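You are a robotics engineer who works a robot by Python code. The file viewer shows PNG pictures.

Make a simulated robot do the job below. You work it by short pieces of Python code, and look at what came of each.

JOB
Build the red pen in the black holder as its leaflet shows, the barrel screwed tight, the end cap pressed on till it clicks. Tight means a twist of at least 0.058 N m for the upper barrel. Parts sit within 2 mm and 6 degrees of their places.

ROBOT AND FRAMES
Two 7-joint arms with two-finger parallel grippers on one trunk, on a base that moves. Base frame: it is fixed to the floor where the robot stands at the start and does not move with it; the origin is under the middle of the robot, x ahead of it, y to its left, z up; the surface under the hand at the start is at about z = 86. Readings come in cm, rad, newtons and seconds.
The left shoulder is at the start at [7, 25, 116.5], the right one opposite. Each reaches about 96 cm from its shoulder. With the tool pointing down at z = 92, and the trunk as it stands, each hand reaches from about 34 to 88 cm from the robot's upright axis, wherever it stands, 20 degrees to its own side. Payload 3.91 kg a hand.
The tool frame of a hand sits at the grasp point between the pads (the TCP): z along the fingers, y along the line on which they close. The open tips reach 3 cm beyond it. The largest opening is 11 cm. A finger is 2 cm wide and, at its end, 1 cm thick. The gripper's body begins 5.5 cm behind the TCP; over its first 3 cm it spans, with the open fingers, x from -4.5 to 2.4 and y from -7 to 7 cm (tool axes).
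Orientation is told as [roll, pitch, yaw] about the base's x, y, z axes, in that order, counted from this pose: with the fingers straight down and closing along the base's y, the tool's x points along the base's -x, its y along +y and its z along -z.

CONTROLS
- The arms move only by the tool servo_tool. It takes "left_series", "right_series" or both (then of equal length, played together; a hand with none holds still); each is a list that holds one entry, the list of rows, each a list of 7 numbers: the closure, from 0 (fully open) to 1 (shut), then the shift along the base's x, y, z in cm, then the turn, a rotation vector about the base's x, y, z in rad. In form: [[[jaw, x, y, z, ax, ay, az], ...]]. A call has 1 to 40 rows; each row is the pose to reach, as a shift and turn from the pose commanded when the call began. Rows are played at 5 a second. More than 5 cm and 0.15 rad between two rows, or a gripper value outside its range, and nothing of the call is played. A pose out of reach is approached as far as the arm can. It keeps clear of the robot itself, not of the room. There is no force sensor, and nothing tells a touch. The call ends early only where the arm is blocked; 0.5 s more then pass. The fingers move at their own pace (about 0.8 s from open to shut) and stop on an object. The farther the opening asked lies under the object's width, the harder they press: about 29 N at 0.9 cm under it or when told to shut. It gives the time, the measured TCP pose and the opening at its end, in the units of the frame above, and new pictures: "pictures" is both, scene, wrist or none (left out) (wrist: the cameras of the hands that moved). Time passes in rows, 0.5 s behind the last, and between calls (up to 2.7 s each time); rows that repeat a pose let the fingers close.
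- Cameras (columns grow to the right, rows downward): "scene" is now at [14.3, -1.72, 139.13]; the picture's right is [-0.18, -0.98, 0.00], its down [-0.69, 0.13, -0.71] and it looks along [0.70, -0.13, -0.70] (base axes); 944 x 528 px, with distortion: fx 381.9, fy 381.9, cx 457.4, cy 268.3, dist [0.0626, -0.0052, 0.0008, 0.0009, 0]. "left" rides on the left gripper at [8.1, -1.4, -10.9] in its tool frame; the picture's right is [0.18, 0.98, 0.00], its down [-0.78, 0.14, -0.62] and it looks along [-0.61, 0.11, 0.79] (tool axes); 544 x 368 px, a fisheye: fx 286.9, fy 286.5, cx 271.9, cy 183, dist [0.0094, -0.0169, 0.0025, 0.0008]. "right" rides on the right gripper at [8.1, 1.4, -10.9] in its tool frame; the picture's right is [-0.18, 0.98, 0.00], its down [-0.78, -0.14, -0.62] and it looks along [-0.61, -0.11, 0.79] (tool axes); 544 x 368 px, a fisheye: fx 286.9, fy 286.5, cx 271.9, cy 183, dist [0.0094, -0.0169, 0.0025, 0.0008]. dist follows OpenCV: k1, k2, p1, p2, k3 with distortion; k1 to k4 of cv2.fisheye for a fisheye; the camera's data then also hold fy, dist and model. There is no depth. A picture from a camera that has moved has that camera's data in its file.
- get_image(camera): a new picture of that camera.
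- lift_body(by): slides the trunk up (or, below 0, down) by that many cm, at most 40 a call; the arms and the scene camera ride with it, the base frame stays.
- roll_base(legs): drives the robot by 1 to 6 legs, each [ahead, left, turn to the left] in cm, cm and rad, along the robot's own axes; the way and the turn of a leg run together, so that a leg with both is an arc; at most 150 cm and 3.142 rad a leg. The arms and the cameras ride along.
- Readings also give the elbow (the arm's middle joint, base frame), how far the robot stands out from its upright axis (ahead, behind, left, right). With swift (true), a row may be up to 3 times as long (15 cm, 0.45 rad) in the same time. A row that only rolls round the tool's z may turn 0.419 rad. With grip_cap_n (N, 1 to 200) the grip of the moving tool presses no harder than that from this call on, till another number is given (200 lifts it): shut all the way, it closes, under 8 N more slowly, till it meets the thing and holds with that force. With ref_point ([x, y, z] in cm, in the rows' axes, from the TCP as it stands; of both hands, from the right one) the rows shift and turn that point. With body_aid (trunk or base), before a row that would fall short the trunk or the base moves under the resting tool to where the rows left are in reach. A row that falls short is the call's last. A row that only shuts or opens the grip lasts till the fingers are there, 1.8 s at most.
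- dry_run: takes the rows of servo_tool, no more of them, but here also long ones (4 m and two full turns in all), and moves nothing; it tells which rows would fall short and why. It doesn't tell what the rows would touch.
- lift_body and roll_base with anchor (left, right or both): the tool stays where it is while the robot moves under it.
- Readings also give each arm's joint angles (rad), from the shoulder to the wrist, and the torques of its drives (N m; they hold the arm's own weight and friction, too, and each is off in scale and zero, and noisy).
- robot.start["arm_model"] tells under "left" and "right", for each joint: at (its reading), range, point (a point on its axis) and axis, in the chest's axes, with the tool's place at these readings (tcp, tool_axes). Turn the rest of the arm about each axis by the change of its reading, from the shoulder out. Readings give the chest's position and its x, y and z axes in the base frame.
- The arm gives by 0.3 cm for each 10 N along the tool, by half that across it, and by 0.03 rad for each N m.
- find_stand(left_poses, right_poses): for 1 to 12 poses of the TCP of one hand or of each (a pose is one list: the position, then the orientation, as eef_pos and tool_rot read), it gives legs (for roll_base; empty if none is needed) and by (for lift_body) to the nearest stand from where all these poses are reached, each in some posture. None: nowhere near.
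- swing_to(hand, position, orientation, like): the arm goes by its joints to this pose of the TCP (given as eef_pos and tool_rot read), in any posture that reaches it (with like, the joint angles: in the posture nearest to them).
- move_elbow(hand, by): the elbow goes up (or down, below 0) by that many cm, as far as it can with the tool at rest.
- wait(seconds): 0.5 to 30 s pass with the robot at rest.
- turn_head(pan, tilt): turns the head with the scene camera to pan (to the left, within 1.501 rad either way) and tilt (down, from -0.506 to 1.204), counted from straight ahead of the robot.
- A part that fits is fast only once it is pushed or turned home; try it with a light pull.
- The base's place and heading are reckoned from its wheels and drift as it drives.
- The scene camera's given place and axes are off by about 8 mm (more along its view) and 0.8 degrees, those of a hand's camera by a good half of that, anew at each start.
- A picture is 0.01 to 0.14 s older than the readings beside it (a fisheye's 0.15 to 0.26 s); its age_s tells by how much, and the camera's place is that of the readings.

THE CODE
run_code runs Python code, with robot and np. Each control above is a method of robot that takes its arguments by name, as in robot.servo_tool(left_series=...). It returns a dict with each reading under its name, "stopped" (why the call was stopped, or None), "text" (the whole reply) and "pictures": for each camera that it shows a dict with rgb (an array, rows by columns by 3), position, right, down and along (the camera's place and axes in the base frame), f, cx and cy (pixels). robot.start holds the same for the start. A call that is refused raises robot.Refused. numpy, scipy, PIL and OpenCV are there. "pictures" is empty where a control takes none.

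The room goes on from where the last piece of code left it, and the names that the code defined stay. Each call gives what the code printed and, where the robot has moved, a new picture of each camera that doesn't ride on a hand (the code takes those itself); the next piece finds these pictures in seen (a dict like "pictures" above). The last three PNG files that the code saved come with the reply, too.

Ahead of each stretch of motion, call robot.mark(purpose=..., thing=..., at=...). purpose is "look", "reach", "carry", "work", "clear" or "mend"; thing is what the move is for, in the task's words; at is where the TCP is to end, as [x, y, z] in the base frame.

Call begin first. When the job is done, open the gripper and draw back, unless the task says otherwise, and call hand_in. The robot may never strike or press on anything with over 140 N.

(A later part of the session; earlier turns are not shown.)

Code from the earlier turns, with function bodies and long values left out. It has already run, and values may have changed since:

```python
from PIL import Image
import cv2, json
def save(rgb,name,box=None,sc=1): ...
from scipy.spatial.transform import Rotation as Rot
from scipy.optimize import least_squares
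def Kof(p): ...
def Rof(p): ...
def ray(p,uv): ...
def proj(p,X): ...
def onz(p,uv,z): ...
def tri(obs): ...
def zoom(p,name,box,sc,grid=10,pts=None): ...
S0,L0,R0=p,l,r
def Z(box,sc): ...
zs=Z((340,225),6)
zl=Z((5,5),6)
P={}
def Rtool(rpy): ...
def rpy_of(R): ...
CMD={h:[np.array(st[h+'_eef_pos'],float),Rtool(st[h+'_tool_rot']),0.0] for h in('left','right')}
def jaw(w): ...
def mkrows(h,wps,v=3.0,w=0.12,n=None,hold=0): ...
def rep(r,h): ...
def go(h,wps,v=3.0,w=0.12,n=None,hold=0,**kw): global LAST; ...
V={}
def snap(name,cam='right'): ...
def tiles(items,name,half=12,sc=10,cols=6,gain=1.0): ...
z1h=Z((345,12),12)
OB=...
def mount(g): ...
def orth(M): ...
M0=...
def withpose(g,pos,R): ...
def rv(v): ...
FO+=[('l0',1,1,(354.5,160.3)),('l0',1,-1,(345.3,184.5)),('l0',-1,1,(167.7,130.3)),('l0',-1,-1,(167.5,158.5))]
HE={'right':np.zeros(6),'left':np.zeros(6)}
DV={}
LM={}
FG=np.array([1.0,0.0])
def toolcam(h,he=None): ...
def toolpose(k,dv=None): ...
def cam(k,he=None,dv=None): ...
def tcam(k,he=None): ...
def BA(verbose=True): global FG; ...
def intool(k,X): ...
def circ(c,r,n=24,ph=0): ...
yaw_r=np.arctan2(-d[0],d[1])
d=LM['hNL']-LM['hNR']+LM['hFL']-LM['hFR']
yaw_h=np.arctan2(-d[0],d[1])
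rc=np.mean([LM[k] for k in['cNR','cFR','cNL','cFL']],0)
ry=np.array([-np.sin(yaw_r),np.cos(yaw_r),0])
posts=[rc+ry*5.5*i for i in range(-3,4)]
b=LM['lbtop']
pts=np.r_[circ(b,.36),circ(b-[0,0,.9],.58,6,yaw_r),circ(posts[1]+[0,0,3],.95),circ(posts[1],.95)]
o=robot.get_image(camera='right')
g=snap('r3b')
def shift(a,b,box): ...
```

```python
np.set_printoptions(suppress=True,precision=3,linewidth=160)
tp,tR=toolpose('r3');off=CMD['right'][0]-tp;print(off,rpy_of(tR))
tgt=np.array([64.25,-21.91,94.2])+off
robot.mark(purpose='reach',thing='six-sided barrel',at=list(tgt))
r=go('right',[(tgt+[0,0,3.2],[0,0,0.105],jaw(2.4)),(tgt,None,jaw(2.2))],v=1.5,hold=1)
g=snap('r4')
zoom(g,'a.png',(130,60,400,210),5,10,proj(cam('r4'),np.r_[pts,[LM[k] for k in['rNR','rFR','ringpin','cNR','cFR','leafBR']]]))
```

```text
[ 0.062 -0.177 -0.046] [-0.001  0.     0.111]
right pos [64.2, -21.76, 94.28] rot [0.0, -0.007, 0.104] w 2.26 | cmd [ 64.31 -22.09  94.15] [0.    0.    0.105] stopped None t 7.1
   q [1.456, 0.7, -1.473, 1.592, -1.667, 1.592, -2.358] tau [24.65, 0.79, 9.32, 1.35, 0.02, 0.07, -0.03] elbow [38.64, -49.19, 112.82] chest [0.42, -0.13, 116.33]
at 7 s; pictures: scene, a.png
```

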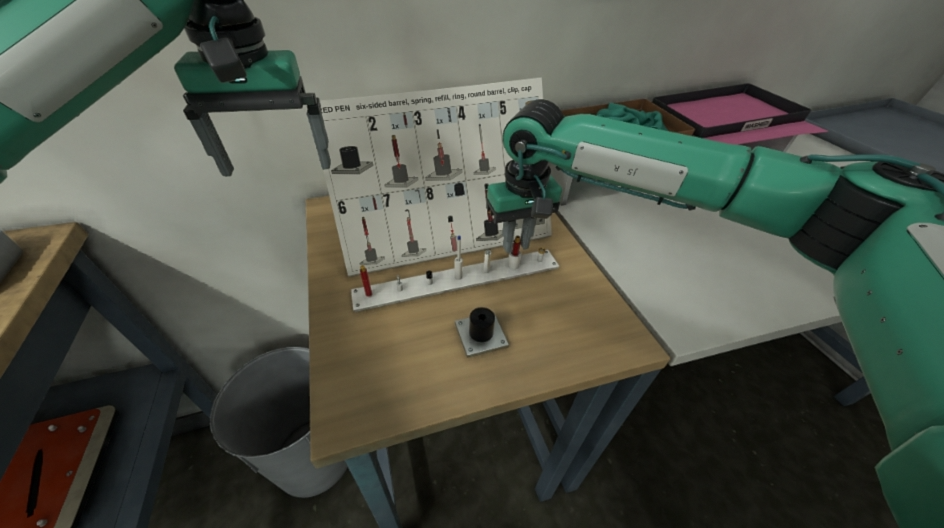

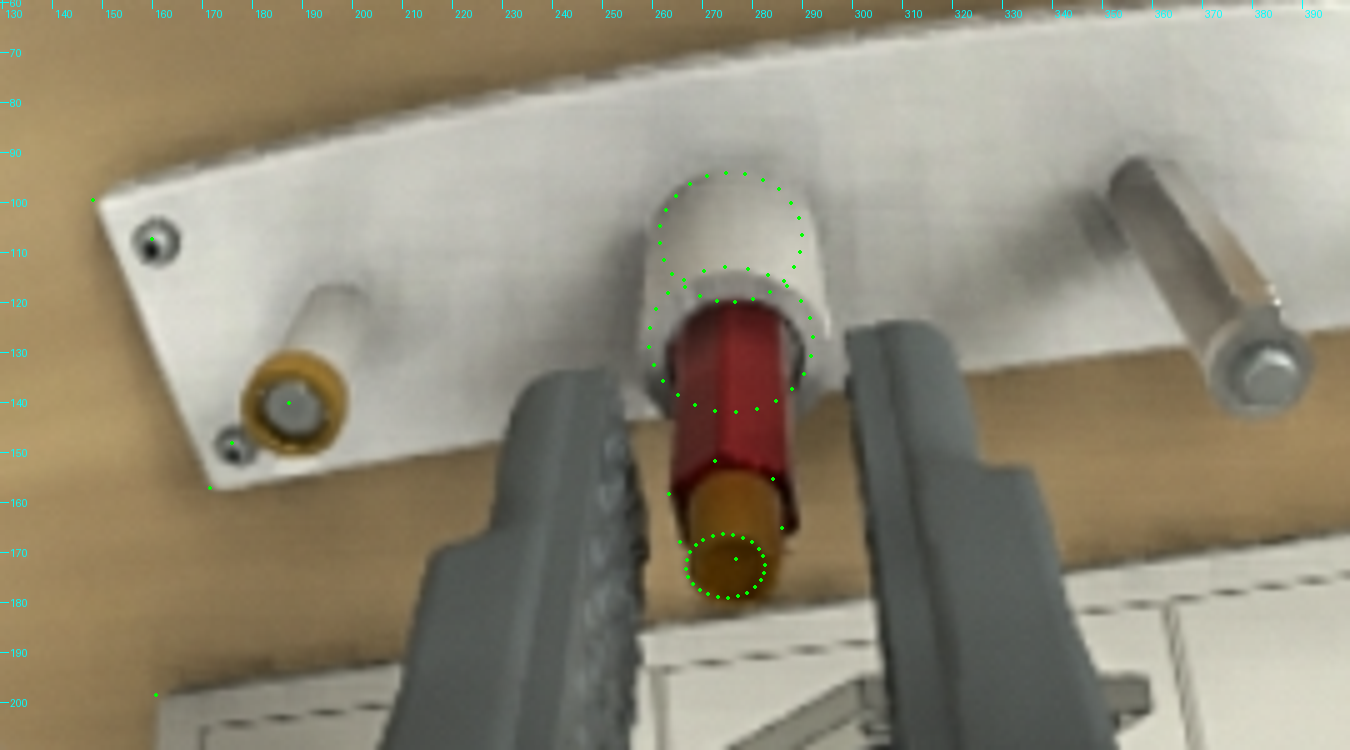

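```python
z4=Z((130,60),5)
for k,xy in dict(rNR=(156,242),rFR=(236,445),ringpin=(293,407),cNR=(97,202),cFR=(214,491),leafBR=(160,698),lbtop=(735,571)).items(): OB[k]['r4']=z4(*xy)
FO+=[('r4',1,1,z4(845,329)),('r4',-1,1,z4(616,367))]
tiles([(k,V['r4'],o['r4']) for k,o in OB.items() if 'r4' in o]+[('f',V['r4'],f[3]) for f in FO[-2:]],'a.png',cols=5,gain=1.3)
BA()
print(intool('r4',LM['lbtop']),rpy_of(toolpose('r4')[1]))
```

```text
cost 62.00929672223225 163 HE {'right': [-0.5206, -0.4188, 1.0644, 0.0103, -0.0011, -0.0034], 'left': [1.0366, 0.3324, -0.1181, -0.0075, -0.0014, -0.0067]} sd [0.049 0.034 0.06  0.002 0.003 0.002 0.073 0.055 0.062 0.003 0.004 0.002] FG [0.949 0.071]
l0 {'rNR': [-0.1, 0.0], 'rNL': [0.2, -0.2], 'lbtop': [-0.1, 0.2], 'cNR': [0.1, -0.4], 'cFR': [0.1, 0.1], 'cNL': [0.3, 0.2], 'leafBL': [-0.0, -0.0], 'rFL': [-0.0, 0.0], 'cFL': [-0.3, 0.0]} [ 0.022  0.038  0.013  0.001 -0.    -0.   ]
r0 {'rNR': [0.1, 0.1], 'rFR': [-0.1, -0.1], 'rNL': [-0.3, 0.2], 'hNR': [0.2, -0.1], 'hNL': [-0.0, -0.1], 'hole': [0.0, 0.1], 'lbtop': [-0.1, 0.1], 'ringpin': [0.2, 0.2], 'cNR': [-0.1, 0.4], 'cFR': [0.5, -0.3], 'cNL': [-0.3, -0.1], 'leafBR': [-0.2, -0.1], 'leafBL': [0.2, -0.1]} [ 0.053  0.056  0.011  0.    -0.001  0.001]
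r1 {'rNR': [0.3, -0.0], 'rFR': [0.1, 0.0], 'rNL': [-0.1, -0.1], 'hNR': [-0.0, -0.0], 'hNL': [-0.1, 0.1], 'hFR': [-0.1, 0.1], 'hole': [-0.0, 0.0], 'lbtop': [0.1, -0.2], 'ringpin': [-0.3, -0.0], 'cNR': [-0.1, 0.3], 'cFR': [0.1, -0.4], 'cNL': [0.0, 0.4], 'leafBR': [-0.0, 0.2], 'leafBL': [0.0, -0.3]} [ 0.067 -0.025 -0.108 -0.002 -0.001  0.001]
r2 {'rNR': [-0.1, -0.0], 'rNL': [0.1, 0.2], 'hFR': [-0.0, 0.1], 'lbtop': [-0.1, -0.1], 'cNR': [-0.3, 0.1], 'cNL': [0.3, -0.3], 'leafBL': [0.0, 0.1], 'hFL': [0.1, -0.2]} [-0.287 -0.102  0.267  0.002  0.001  0.001]
r3 {'rNR': [-0.0, -0.0], 'rFR': [-0.1, 0.0], 'lbtop': [0.2, -0.1], 'ringpin': [0.0, 0.0], 'cNR': [-0.2, -0.1], 'cFR': [0.1, 0.3], 'leafBR': [0.2, -0.1], 'leafBL': [-0.2, 0.0]} [ 0.003  0.068 -0.035 -0.002  0.    -0.   ]
r4 {'rNR': [0.0, -0.1], 'rFR': [0.0, 0.1], 'lbtop': [-0.1, 0.0], 'ringpin': [0.1, -0.1], 'cNR': [-0.0, 0.0], 'cFR': [0.0, -0.1], 'leafBR': [-0.1, 0.0]} [-0.02  -0.049 -0.015  0.     0.    -0.   ]
s0 {'rNR': [0.1, -0.1], 'rFR': [0.2, 0.2], 'rNL': [-0.0, 0.1], 'hNR': [-0.1, -0.0], 'hNL': [-0.1, 0.0], 'hole': [-0.0, 0.1], 'lbtop': [-0.0, -0.2], 'cNR': [-0.1, 0.1], 'cFR': [-0.2, 0.1], 'cNL': [0.2, -0.0], 'leafBR': [-0.0, -0.2], 'leafBL': [-0.0, -0.4], 'rFL': [0.0, 0.2], 'cFL': [-0.0, 0.2], 'hFL': [0.2, -0.2]} [-0.207  0.2   -1.015 -0.006 -0.001 -0.   ]
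F [[0.1, -0.1], [-0.4, 0.7], [-0.3, -0.1], [0.2, 0.2], [-0.2, 0.1], [0.1, -1.5], [0.4, -0.2], [-0.2, -0.8], [0.1, 0.2], [1.2, 0.9], [0.1, 0.0], [0.1, -0.3], [-0.1, 0.0], [0.5, -0.2], [0.8, 1.3], [0.1, -0.2], [0.1, -0.2], [-0.1, 0.2], [-0.3, -0.6], [0.0, 0.5], [-1.2, -0.1]] 0
rNR [ 63.3  -29.78  86.61]
rFR [ 66.69 -29.42  86.61]
rNL [59.38  7.56 86.61]
hNR [ 47.68 -15.25  86.51]
hNL [47.11 -9.84 86.51]
hFR [ 53.09 -14.68  86.51]
hole [ 50.09 -12.27  90.51]
lbtop [ 64.31 -21.9   93.61]
ringpin [ 64.82 -27.43  88.98]
cNR [ 62.65 -30.61  86.41]
cFR [ 67.57 -30.09  86.41]
cNL [58.53  8.29 86.41]
leafBR [ 71.94 -32.54  86.18]
leafBL [67.18  9.39 86.38]
rFL [62.77  7.91 86.61]
cFL [63.45  8.81 86.41]
hFL [52.52 -9.28 86.51]
[-0.112 -0.105  0.658] [ 0.    -0.007  0.104]
at 7 s; pictures: a.png
```

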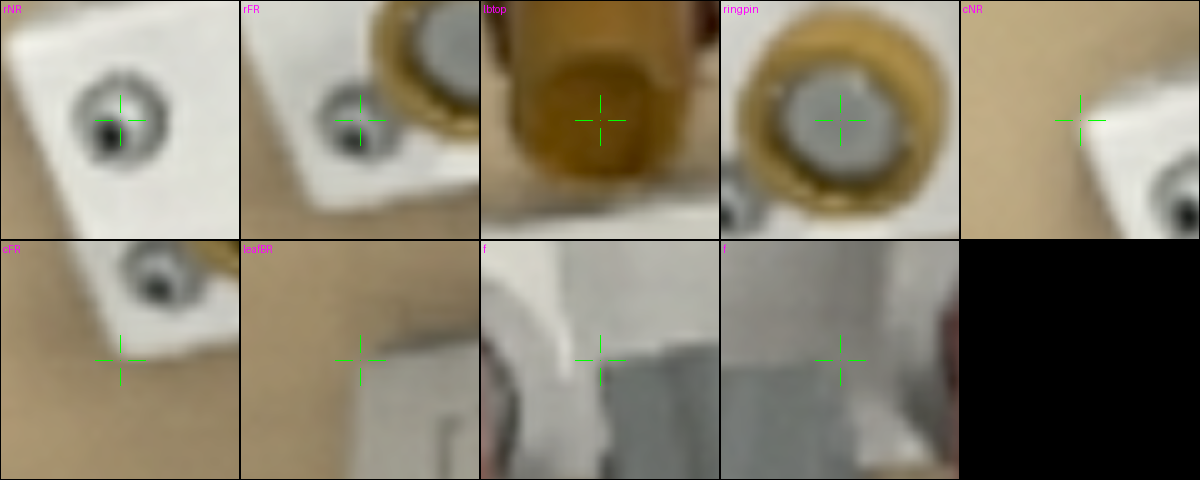

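```python
p0=CMD['right'][0]+[0.06,-0.08,0]
r=go('right',[(p0,None,jaw(1.4)),(p0,None,1.0)],n=2,hold=4,grip_cap_n=14)
g=snap('r5')
zoom(g,'a.png',(215,80,335,200),8,10)
assert 0.6<r['right_gripper_width']<1.3
robot.mark(purpose='carry',thing='six-sided barrel',at=[50.1,-12.3,94.4])
r=go('right',[(p0+[0,0,5.3],None,None)],v=1.3,hold=1)
g=snap('r6')
zoom(g,'b.png',(215,55,335,200),7,10)
```

```text
right pos [64.26, -21.84, 94.28] rot [0.0, -0.002, 0.104] w 1.11 | cmd [ 64.37 -22.17  94.15] [0.    0.    0.105] stopped None t 9.1
   q [1.454, 0.7, -1.473, 1.588, -1.663, 1.592, -2.363] tau [24.76, 0.84, 9.32, 1.51, 0.02, 0.0, 0.02] elbow [38.51, -49.04, 112.88] chest [0.43, -0.13, 116.33]
right pos [64.2, -22.09, 99.51] rot [0.0, 0.0, 0.102] w 1.11 | cmd [ 64.37 -22.17  99.45] [0.    0.    0.105] stopped None t 10.8
   q [1.522, 0.696, -1.436, 1.587, -1.611, 1.672, -2.36] tau [25.2, -0.58, 9.27, 0.75, 0.02, 0.13, 0.07] elbow [39.18, -49.62, 114.98] chest [0.42, -0.13, 116.33]
at 11 s; pictures: scene, a.png, b.png
```

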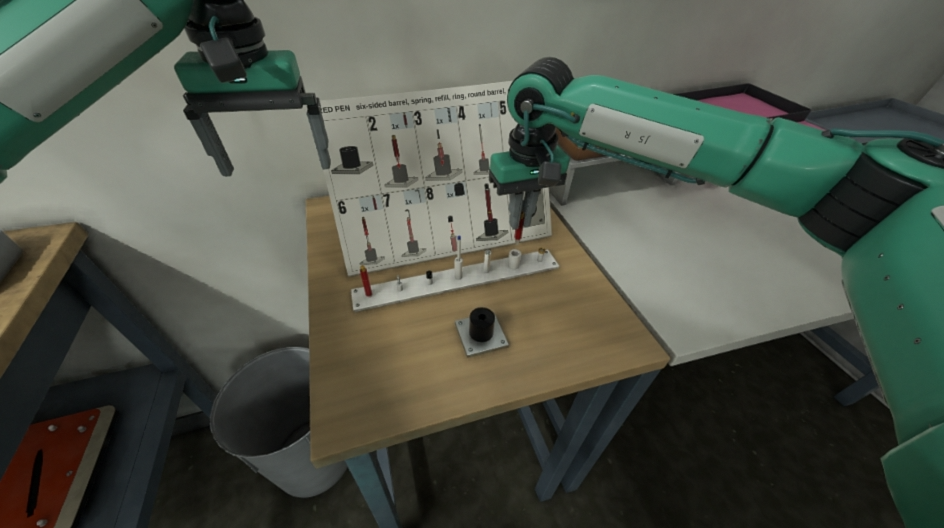

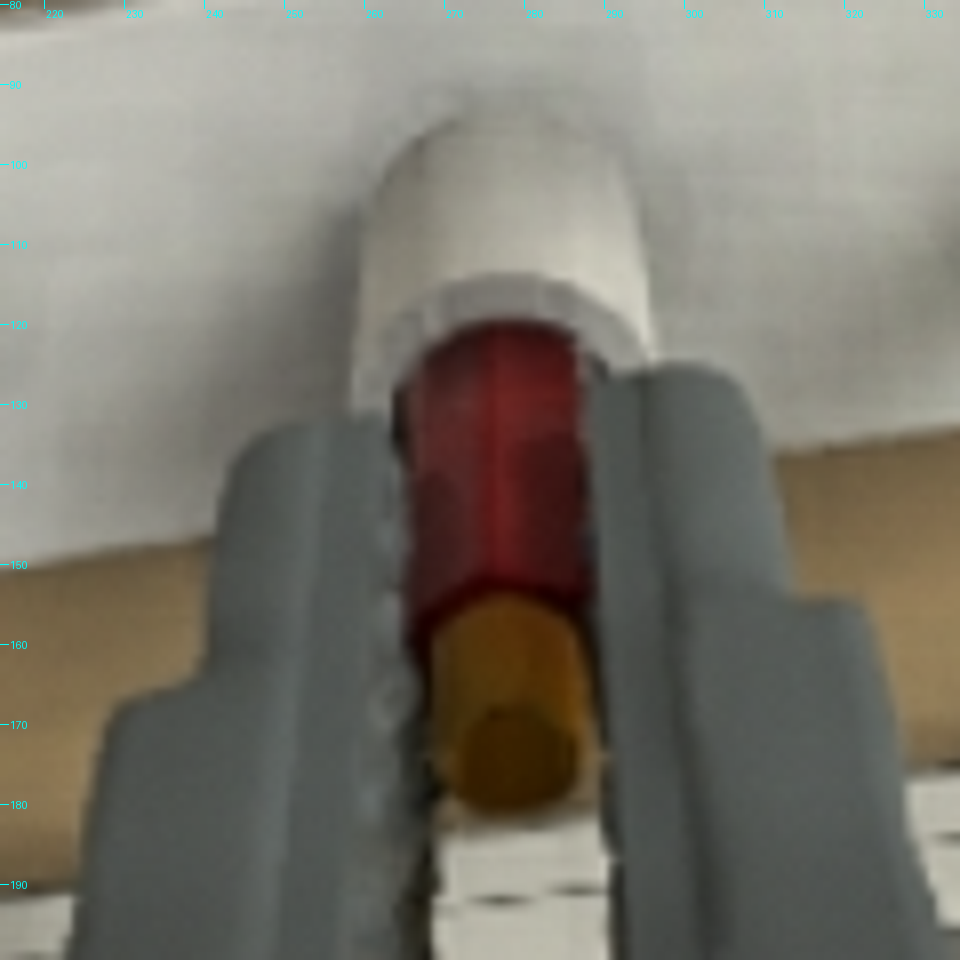

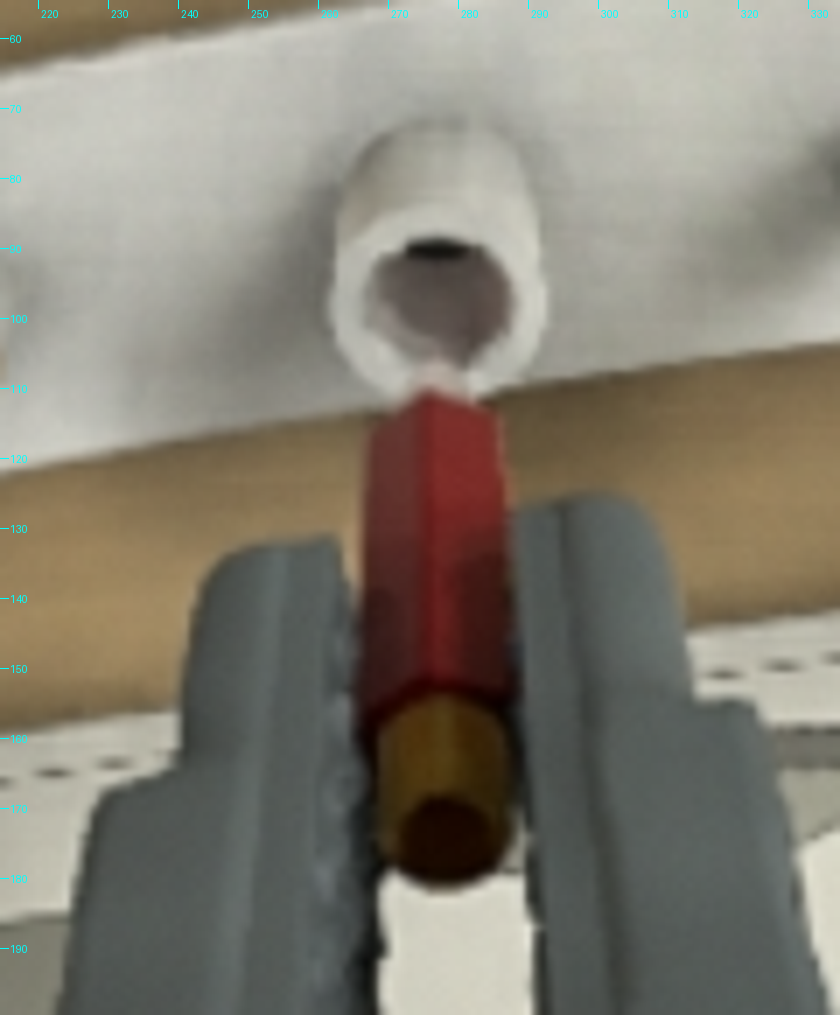

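```python
H=LM['hole'].copy()
def viewer(phi,D,zc,th,al):
    phi,th,al=np.radians([phi,th,al])
    c=np.array([H[0]+D*np.cos(phi),H[1]+D*np.sin(phi),zc])
    ah=phi+np.pi+al;h=np.array([np.cos(ah),np.sin(ah),0]);xt=np.array([-h[1],h[0],0]);zt=h*np.cos(th)-[0,0,np.sin(th)]
    R=np.stack([xt,np.cross(zt,xt),zt],1);cp,cR=toolcam('left')
    return c-R@cp,R
pL,RL=viewer(104,18,97.5,33,6)
print(pL,rpy_of(RL))
for q in[(0,0,3),(2.4,7,-5.5),(-4.5,7,-5.5),(2.4,-7,-5.5),(-4.5,-7,-5.5),(0,0,-19)]: print(q,pL+RL@q)
c=withpose(V['l0'],pL+RL@toolcam('left')[0],RL@toolcam('left')[1])
print(proj(c,[[H[0],H[1],z] for z in(86.4,90.5,93.6,98,102,105)]))
print(Rot.from_matrix(RL@CMD['left'][1].T).as_rotvec())
for yaw_mid in(1.5,-1.5):
    pm=np.array([50,10,107.]);Rm=Rtool([-0.4,0,0])@rv([0,0,-yaw_mid])
    rows,end=mkrows('left',[(pm,Rm,1.0),(pL,RL,1.0)],v=4,w=0.14)
    print(len(rows))
    try: print(robot.dry_run(left_series=[rows])['text'])
    except Exception as e: print(e)
```

```text
[40.565 -7.163 92.405] [ 0.995  0.    -2.793]
(0, 0, 3) [41.426 -9.527 90.772]
(2.4, 7, -5.5) [ 42.547  -5.59  101.272]
(-4.5, 7, -5.5) [ 36.063  -7.95  101.272]
(2.4, -7, -5.5) [39.939  1.575 89.53 ]
(-4.5, -7, -5.5) [33.455 -0.785 89.53 ]
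(0, 0, -19) [ 35.115   7.811 102.754]
[[270.944  18.218]
 [324.074  32.334]
 [369.291  47.417]
 [436.673  75.665]
 [494.877 106.632]
 [533.173 131.169]]
[ 0.237 -1.348 -2.486]
34
left hand would fall short: row 26, 27, 28, 29, 30 (row 26: joint 5, 7 at its end (1 is at the shoulder); short by 1.4 cm and 0.122 rad; another posture of the arm reaches the last pose; with body_aid the robot looks for a place from which the rows are in reach)
30
every row is in reach
at 11 s; pictures: scene
```

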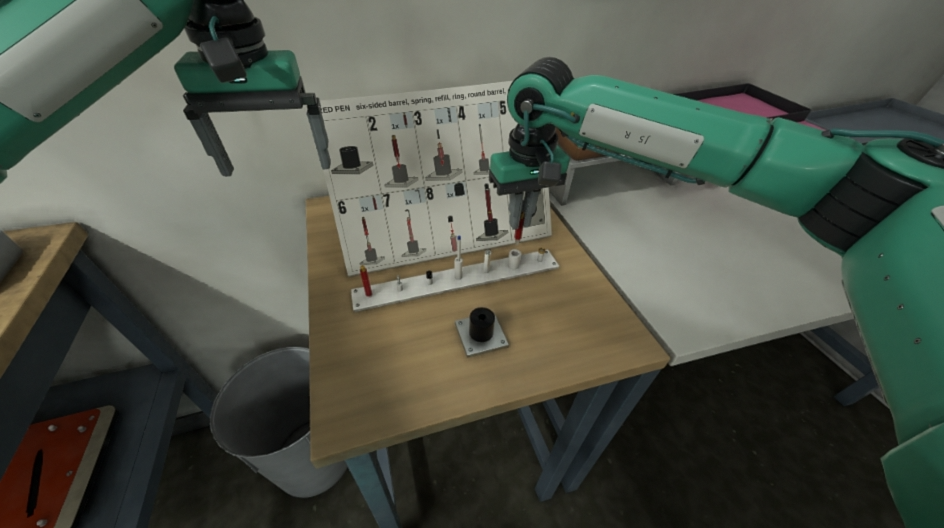

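```python
robot.mark(purpose='carry',thing='six-sided barrel',at=[50.1,-12.3,94.4])
r=go('right',[([57,-17.5,100.6],None,None),([50.1,-12.45,100.2],None,None),([50.1,-12.5,99.3],None,None)],v=3,hold=1)
snap('r7');save(V['r7']['rgb'],'r.png',None,2)
pL,RL=viewer(102,19,97.5,33,11)
def slerp(A,B,a): return rv(a*Rot.from_matrix(B@A.T).as_rotvec())@A
Rs=CMD['left'][1]
pre=pL-RL[:,2]*4
wps=[([50,9,108],slerp(Rs,RL,.5),1.0),(pre,RL,1.0)]
rows,end=mkrows('left',wps+[(pL,RL,1.0)],v=4,w=0.145)
d=robot.dry_run(left_series=[rows])['text'];print(len(rows),d,pL)
assert 'every row' in d
robot.mark(purpose='look',thing='pen in the black holder, from the side',at=list(map(float,pL)))
r=go('left',wps,v=4,w=0.145,hold=1)
snap('l1','left');save(V['l1']['rgb'],'l.png',None,2)
```

```text
right pos [50.03, -12.31, 99.4] rot [0.0, 0.0, 0.102] w 1.11 | cmd [ 50.1 -12.5  99.3] [0.    0.    0.105] stopped None t 13.0
   q [1.511, 0.656, -1.438, 2.019, -1.576, 1.677, -1.885] tau [21.65, -0.79, 9.08, 1.16, 0.11, -0.02, 0.05] elbow [39.69, -47.97, 114.79] chest [0.41, -0.11, 116.35]
28 every row is in reach [41.624 -6.297 92.405]
left pos [40.2, -3.25, 94.59] rot [0.992, -0.004, -2.74] w 0.02 | cmd [40.31 -3.21 94.58] [ 0.995  0.    -2.74 ] stopped None t 19.4
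   q [1.37, 0.658, -1.768, 2.396, 0.443, -0.738, -0.576] tau [17.0, 2.48, 8.94, 2.43, -0.79, 0.56, -0.13] elbow [39.03, 47.86, 109.55] chest [0.45, -0.01, 116.38]
at 19 s; pictures: scene, r.png, l.png
```

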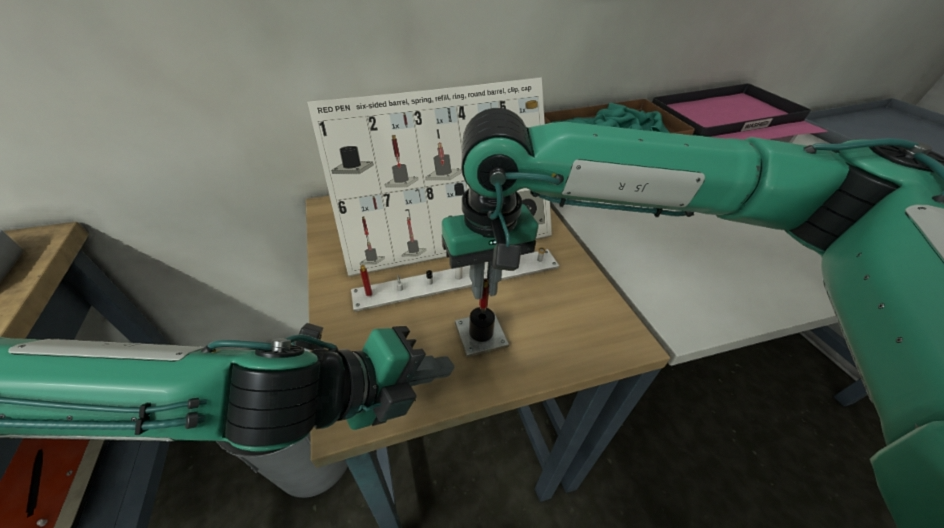

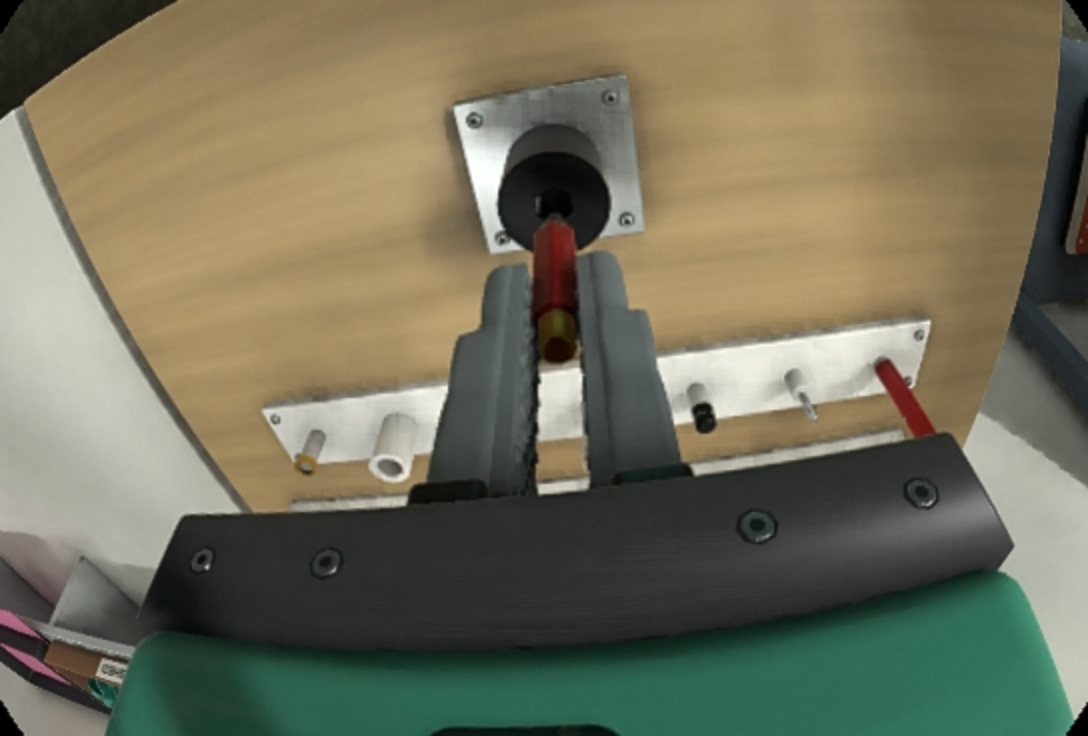

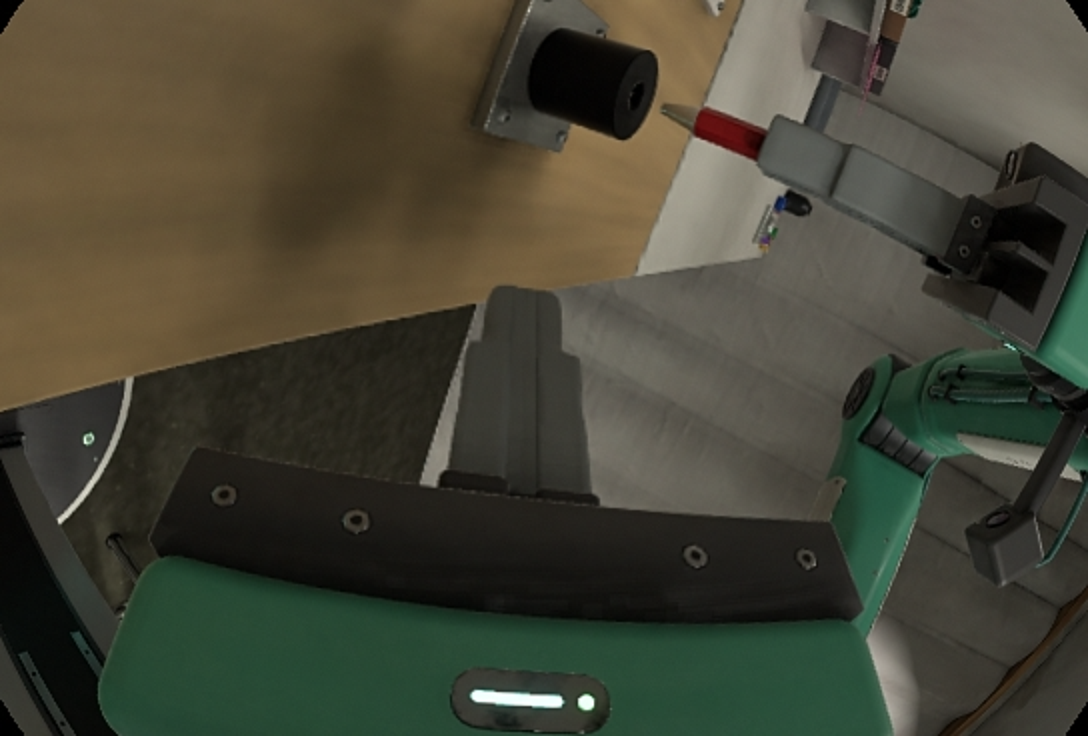

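```python
r=go('left',[(pL,RL,1.0)],v=2,hold=2)
snap('l2','left');snap('r8')
save(np.rot90(V['l2']['rgb']),'l.png',None,2)
zoom(V['l2'],'a.png',(225,0,425,110),7,10)
zoom(V['r8'],'b.png',(220,30,330,190),7,10)
```

```text
left pos [41.51, -6.42, 92.49] rot [0.996, 0.0, -2.74] w 0.02 | cmd [41.62 -6.3  92.41] [ 0.995  0.    -2.74 ] stopped None t 20.7
   q [1.316, 0.564, -1.765, 2.304, 0.396, -0.745, -0.569] tau [18.19, 2.06, 9.08, 2.61, -0.79, 0.5, -0.07] elbow [40.49, 44.72, 107.17] chest [0.45, -0.03, 116.38]
at 21 s; pictures: scene, l.png, a.png, b.png
```

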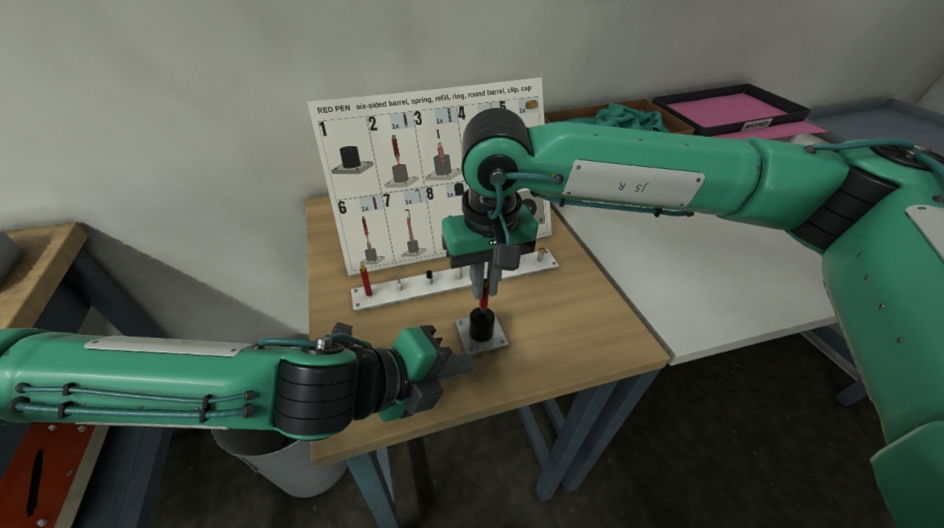

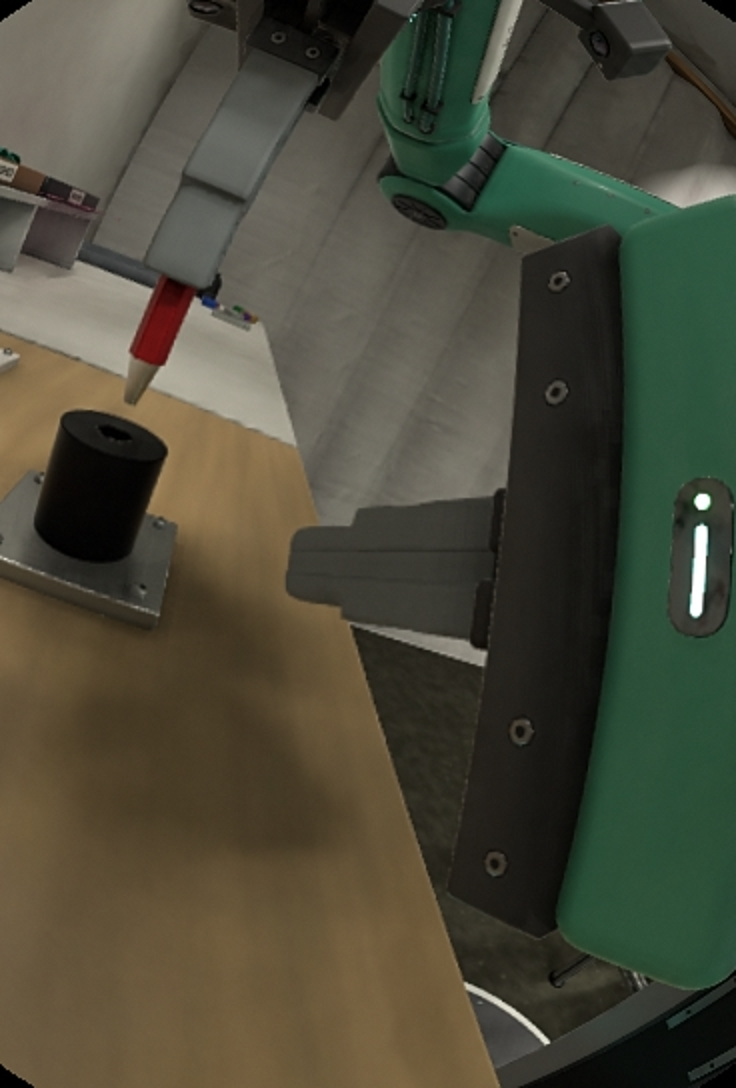

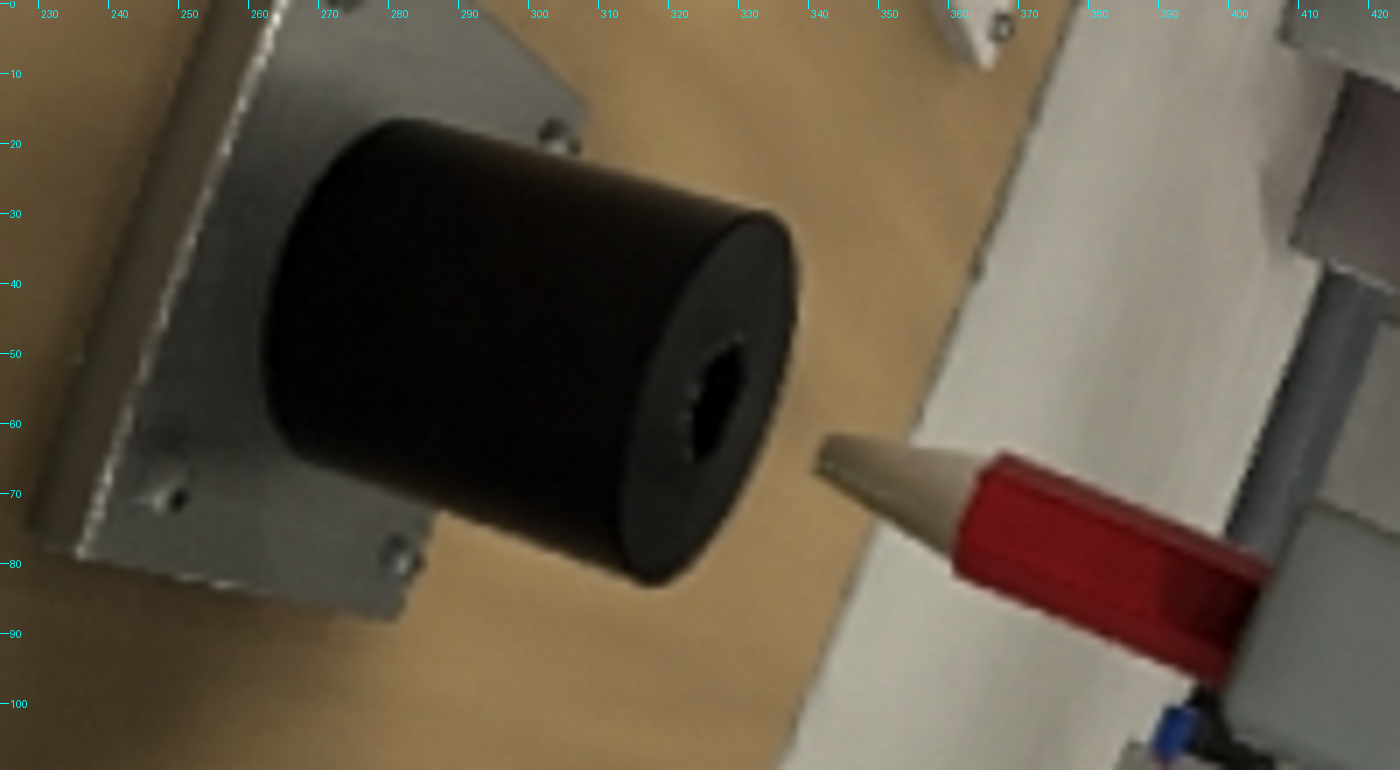

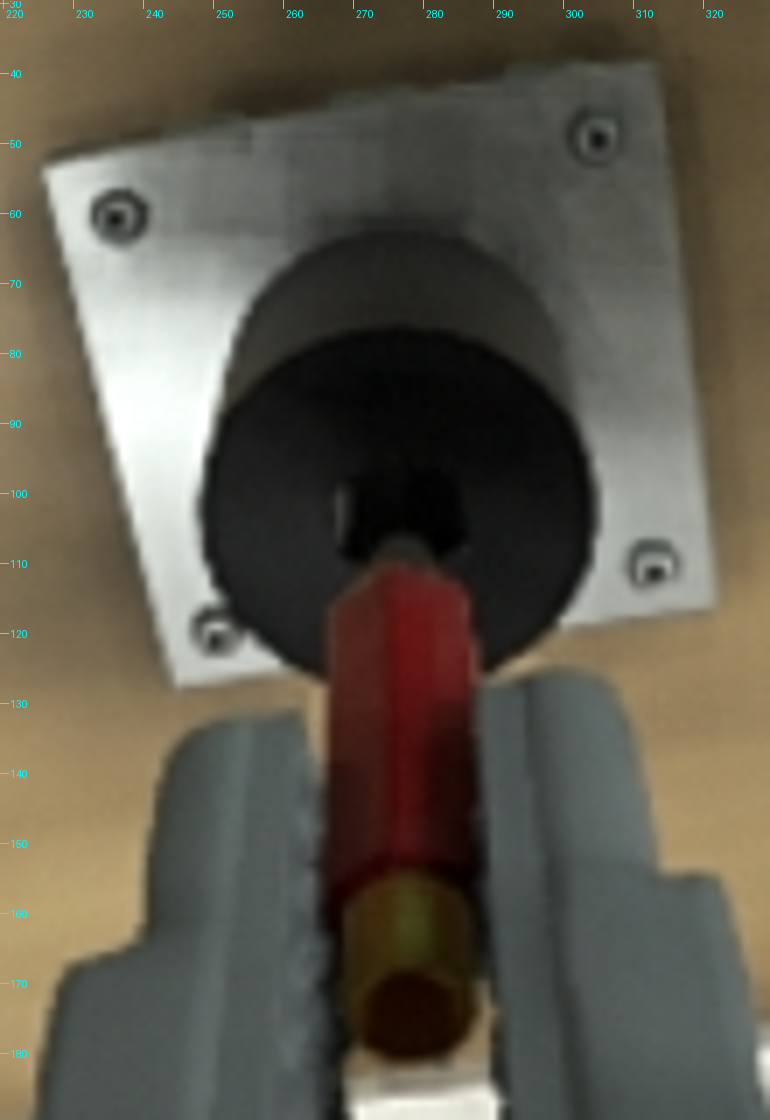

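```python
z8=Z((220,30),7);zl2=Z((225,0),7)
for k,xy in dict(hNR=(119,216),hNL=(595,137),hFL=(652,564),hFR=(217,630),hole=(401,513)).items(): OB[k]['r8']=z8(*xy)
OB['rNR']['r8']=(137.3,209.3);OB['rNL']['r8']=(459.3,167);OB['cNR']['r8']=(130.7,204);OB['cNL']['r8']=(465,159.5);OB['ringpin']['r8']=(152.7,233)
for k,xy in dict(hNL=(168,497),hNR=(401,555),hFR=(559,137),hole=(716,401),rNR=(1002,24),cNR=(990,72)).items(): OB[k]['l2']=zl2(*xy)
OB['hcNL']={'l2':zl2(79,556),'r8':z8(656,62),'r1':z1h(840,77)}
OB['hcNR']={'l2':zl2(398,621),'r8':z8(42,171),'r1':z1h(72,138)}
OB['hcFR']={'l2':zl2(588,104),'r8':z8(176,689),'r1':z1h(168,900)}
tiles([(k+v,V[v],o[v]) for v in('r8','l2') for k,o in OB.items() if v in o],'a.png',gain=1.4)
BA()
def rect(k,z0,z1,hw=2.0,ppc=100,c=None,H_=None,gain=1.0,grid=True):
    from PIL import ImageDraw
    c=c or cam(k);A=np.array(H if H_ is None else H_,float)
    d=A[:2]-c['position'][:2];d/=np.linalg.norm(d);e=np.array([d[1],-d[0],0])   # e: to the right as seen
    s=(np.arange(int(2*hw*ppc))+.5)/ppc-hw;z=z1-(np.arange(int((z1-z0)*ppc))+.5)/ppc
    Sg,Zg=np.meshgrid(s,z);X=np.stack([A[0]+Sg*e[0],A[1]+Sg*e[1],Zg],-1)
    uv=proj(c,X.reshape(-1,3)).reshape(*Sg.shape,2).astype(np.float32)
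    im=cv2.remap(np.asarray(c['rgb']),uv[...,0],uv[...,1],cv2.INTER_CUBIC)
    raw=im
    if gain!=1: im=(255*(im/255.)**(1/gain)).astype(np.uint8)
    I=Image.fromarray(im);D=ImageDraw.Draw(I)
    if grid:
        for zz in np.arange(np.ceil(z0*2)/2,z1,.5):
            y=(z1-zz)*ppc;D.line([(0,y),(10,y)],fill=(0,255,255));D.text((12,y-5),f'{zz:.1f}',fill=(0,255,255))
        for y in range(0,I.height,12): D.line([(hw*ppc,y),(hw*ppc,y+3)],fill=(0,255,0))
        D.text((50,2),f'{k} e={np.round(e[:2],2)}',fill=(255,0,255))
    return I,raw,s,z,e
def side(ims,name):
    M=Image.new('RGB',(sum(i.width for i in ims)+5*(len(ims)-1),max(i.height for i in ims)));x=0
    for i in ims: M.paste(i,(x,0));x+=i.width+5
    M.save(name)
H=LM['hole'].copy()
side([rect('l2',86,98,2.5,gain=1.5)[0],rect('r8',86,98,2.5,gain=1.5)[0]],'b.png')
```

```text
cost 95.72411650753986 204 HE {'right': [-0.4616, -0.4115, 0.9938, 0.0103, -0.0023, -0.0033], 'left': [1.0691, 0.3362, -0.163, -0.0062, -0.0015, -0.0068]} sd [0.044 0.031 0.05  0.002 0.002 0.002 0.058 0.047 0.049 0.002 0.003 0.002] FG [0.953 0.089]
l0 {'rNR': [-0.0, 0.1], 'rNL': [0.1, -0.2], 'lbtop': [-0.2, 0.2], 'cNR': [0.2, -0.4], 'cFR': [0.1, 0.1], 'cNL': [0.2, 0.1], 'leafBL': [-0.1, 0.0], 'rFL': [-0.0, 0.0], 'cFL': [-0.4, 0.0]} [ 0.013 -0.005  0.001  0.001 -0.    -0.001]
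l2 {'rNR': [0.1, 0.2], 'hNR': [0.2, 0.7], 'hNL': [-1.0, -0.4], 'hFR': [-0.1, 0.8], 'hole': [-0.0, 0.1], 'cNR': [-0.3, -0.5], 'hcNL': [0.0, -0.1], 'hcNR': [0.1, -0.2], 'hcFR': [0.2, -0.2]} [-0.032  0.066 -0.158  0.001  0.001  0.   ]
r0 {'rNR': [0.1, 0.0], 'rFR': [-0.1, -0.2], 'rNL': [-0.2, 0.1], 'hNR': [0.1, 0.1], 'hNL': [0.0, 0.1], 'hole': [-0.0, 0.1], 'lbtop': [-0.2, 0.1], 'ringpin': [0.3, 0.2], 'cNR': [-0.0, 0.4], 'cFR': [0.5, -0.4], 'cNL': [-0.3, -0.2], 'leafBR': [-0.1, -0.2], 'leafBL': [0.2, -0.2]} [ 0.119  0.062 -0.018  0.    -0.001  0.001]
r1 {'rNR': [0.3, -0.1], 'rFR': [0.1, -0.0], 'rNL': [-0.0, -0.1], 'hNR': [-0.1, 0.0], 'hNL': [-0.1, 0.0], 'hFR': [-0.1, 0.3], 'hole': [-0.0, -0.1], 'lbtop': [0.2, -0.2], 'ringpin': [-0.3, 0.0], 'cNR': [-0.1, 0.2], 'cFR': [0.1, -0.5], 'cNL': [0.0, 0.3], 'leafBR': [-0.0, 0.1], 'leafBL': [0.0, -0.4], 'hcNL': [0.2, 0.1], 'hcNR': [0.0, 0.2], 'hcFR': [-0.2, 0.0]} [ 0.105 -0.033 -0.117 -0.002 -0.001  0.001]
r2 {'rNR': [-0.1, -0.0], 'rNL': [0.1, 0.2], 'hFR': [-0.1, 0.2], 'lbtop': [-0.2, -0.1], 'cNR': [-0.2, 0.0], 'cNL': [0.3, -0.3], 'leafBL': [0.0, 0.1], 'hFL': [0.2, -0.3]} [-0.283 -0.1    0.295  0.002  0.002  0.001]
r3 {'rNR': [-0.1, -0.0], 'rFR': [-0.1, 0.1], 'lbtop': [0.2, -0.0], 'ringpin': [0.0, 0.0], 'cNR': [-0.3, -0.2], 'cFR': [0.1, 0.3], 'leafBR': [0.2, -0.1], 'leafBL': [-0.2, 0.0]} [-0.002  0.062 -0.012 -0.002  0.    -0.   ]
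r4 {'rNR': [-0.0, -0.1], 'rFR': [0.1, 0.1], 'lbtop': [-0.1, 0.1], 'ringpin': [0.0, -0.0], 'cNR': [-0.1, -0.1], 'cFR': [0.0, -0.1], 'leafBR': [-0.0, 0.0]} [-0.014 -0.052  0.02   0.     0.    -0.   ]
r8 {'rNR': [0.2, 0.2], 'rNL': [-0.3, 0.2], 'hNR': [0.1, 0.1], 'hNL': [-0.1, -0.2], 'hFR': [0.4, -0.0], 'hole': [-0.2, 0.4], 'ringpin': [-0.0, -0.1], 'cNR': [-0.3, 0.5], 'cNL': [0.2, 0.2], 'hFL': [0.1, -0.1], 'hcNL': [-0.1, -0.2], 'hcNR': [-0.0, -0.4], 'hcFR': [0.1, -0.3]} [-0.019 -0.006  0.109 -0.001 -0.001 -0.001]
s0 {'rNR': [0.1, -0.0], 'rFR': [0.2, 0.2], 'rNL': [-0.1, 0.2], 'hNR': [-0.0, -0.2], 'hNL': [0.0, -0.2], 'hole': [-0.1, 0.4], 'lbtop': [-0.1, 0.0], 'cNR': [-0.1, 0.2], 'cFR': [-0.1, 0.1], 'cNL': [0.1, 0.1], 'leafBR': [0.1, -0.3], 'leafBL': [-0.0, -0.4], 'rFL': [-0.1, 0.2], 'cFL': [0.0, 0.1], 'hFL': [0.3, -0.4]} [ 0.054 -0.107 -0.727 -0.004  0.003  0.003]
F [[-0.2, -0.1], [-0.7, 0.7], [-0.0, -0.2], [0.4, 0.0], [-0.3, 0.1], [-0.0, -1.6], [0.5, -0.3], [-0.1, -0.9], [0.1, 0.2], [1.2, 0.8], [-0.0, 0.0], [-0.0, -0.4], [0.0, -0.0], [0.3, -0.2], [0.7, 1.2], [0.2, -0.1], [0.2, -0.0], [0.1, 0.2], [-0.1, -0.6], [0.2, 0.4], [-1.4, -0.1]] 0
rNR [ 63.23 -29.74  86.79]
rFR [ 66.61 -29.39  86.8 ]
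rNL [59.32  7.48 86.8 ]
hNR [ 47.66 -15.32  86.83]
hNL [47.08 -9.95 86.85]
hFR [ 53.04 -14.74  86.84]
hole [ 50.05 -12.33  90.73]
lbtop [ 64.22 -21.9   93.79]
ringpin [ 64.72 -27.39  89.2 ]
cNR [ 62.58 -30.57  86.6 ]
cFR [ 67.49 -30.05  86.61]
cNL [58.47  8.19 86.6 ]
leafBR [ 71.83 -32.49  86.39]
leafBL [67.1   9.3  86.57]
rFL [62.7   7.84 86.8 ]
cFL [63.37  8.71 86.61]
hFL [52.46 -9.37 86.84]
hcNL [46.24 -9.24 86.73]
hcNR [ 47.01 -16.16  86.69]
hcFR [ 53.87 -15.4   86.67]
at 21 s; pictures: a.png, b.png
```

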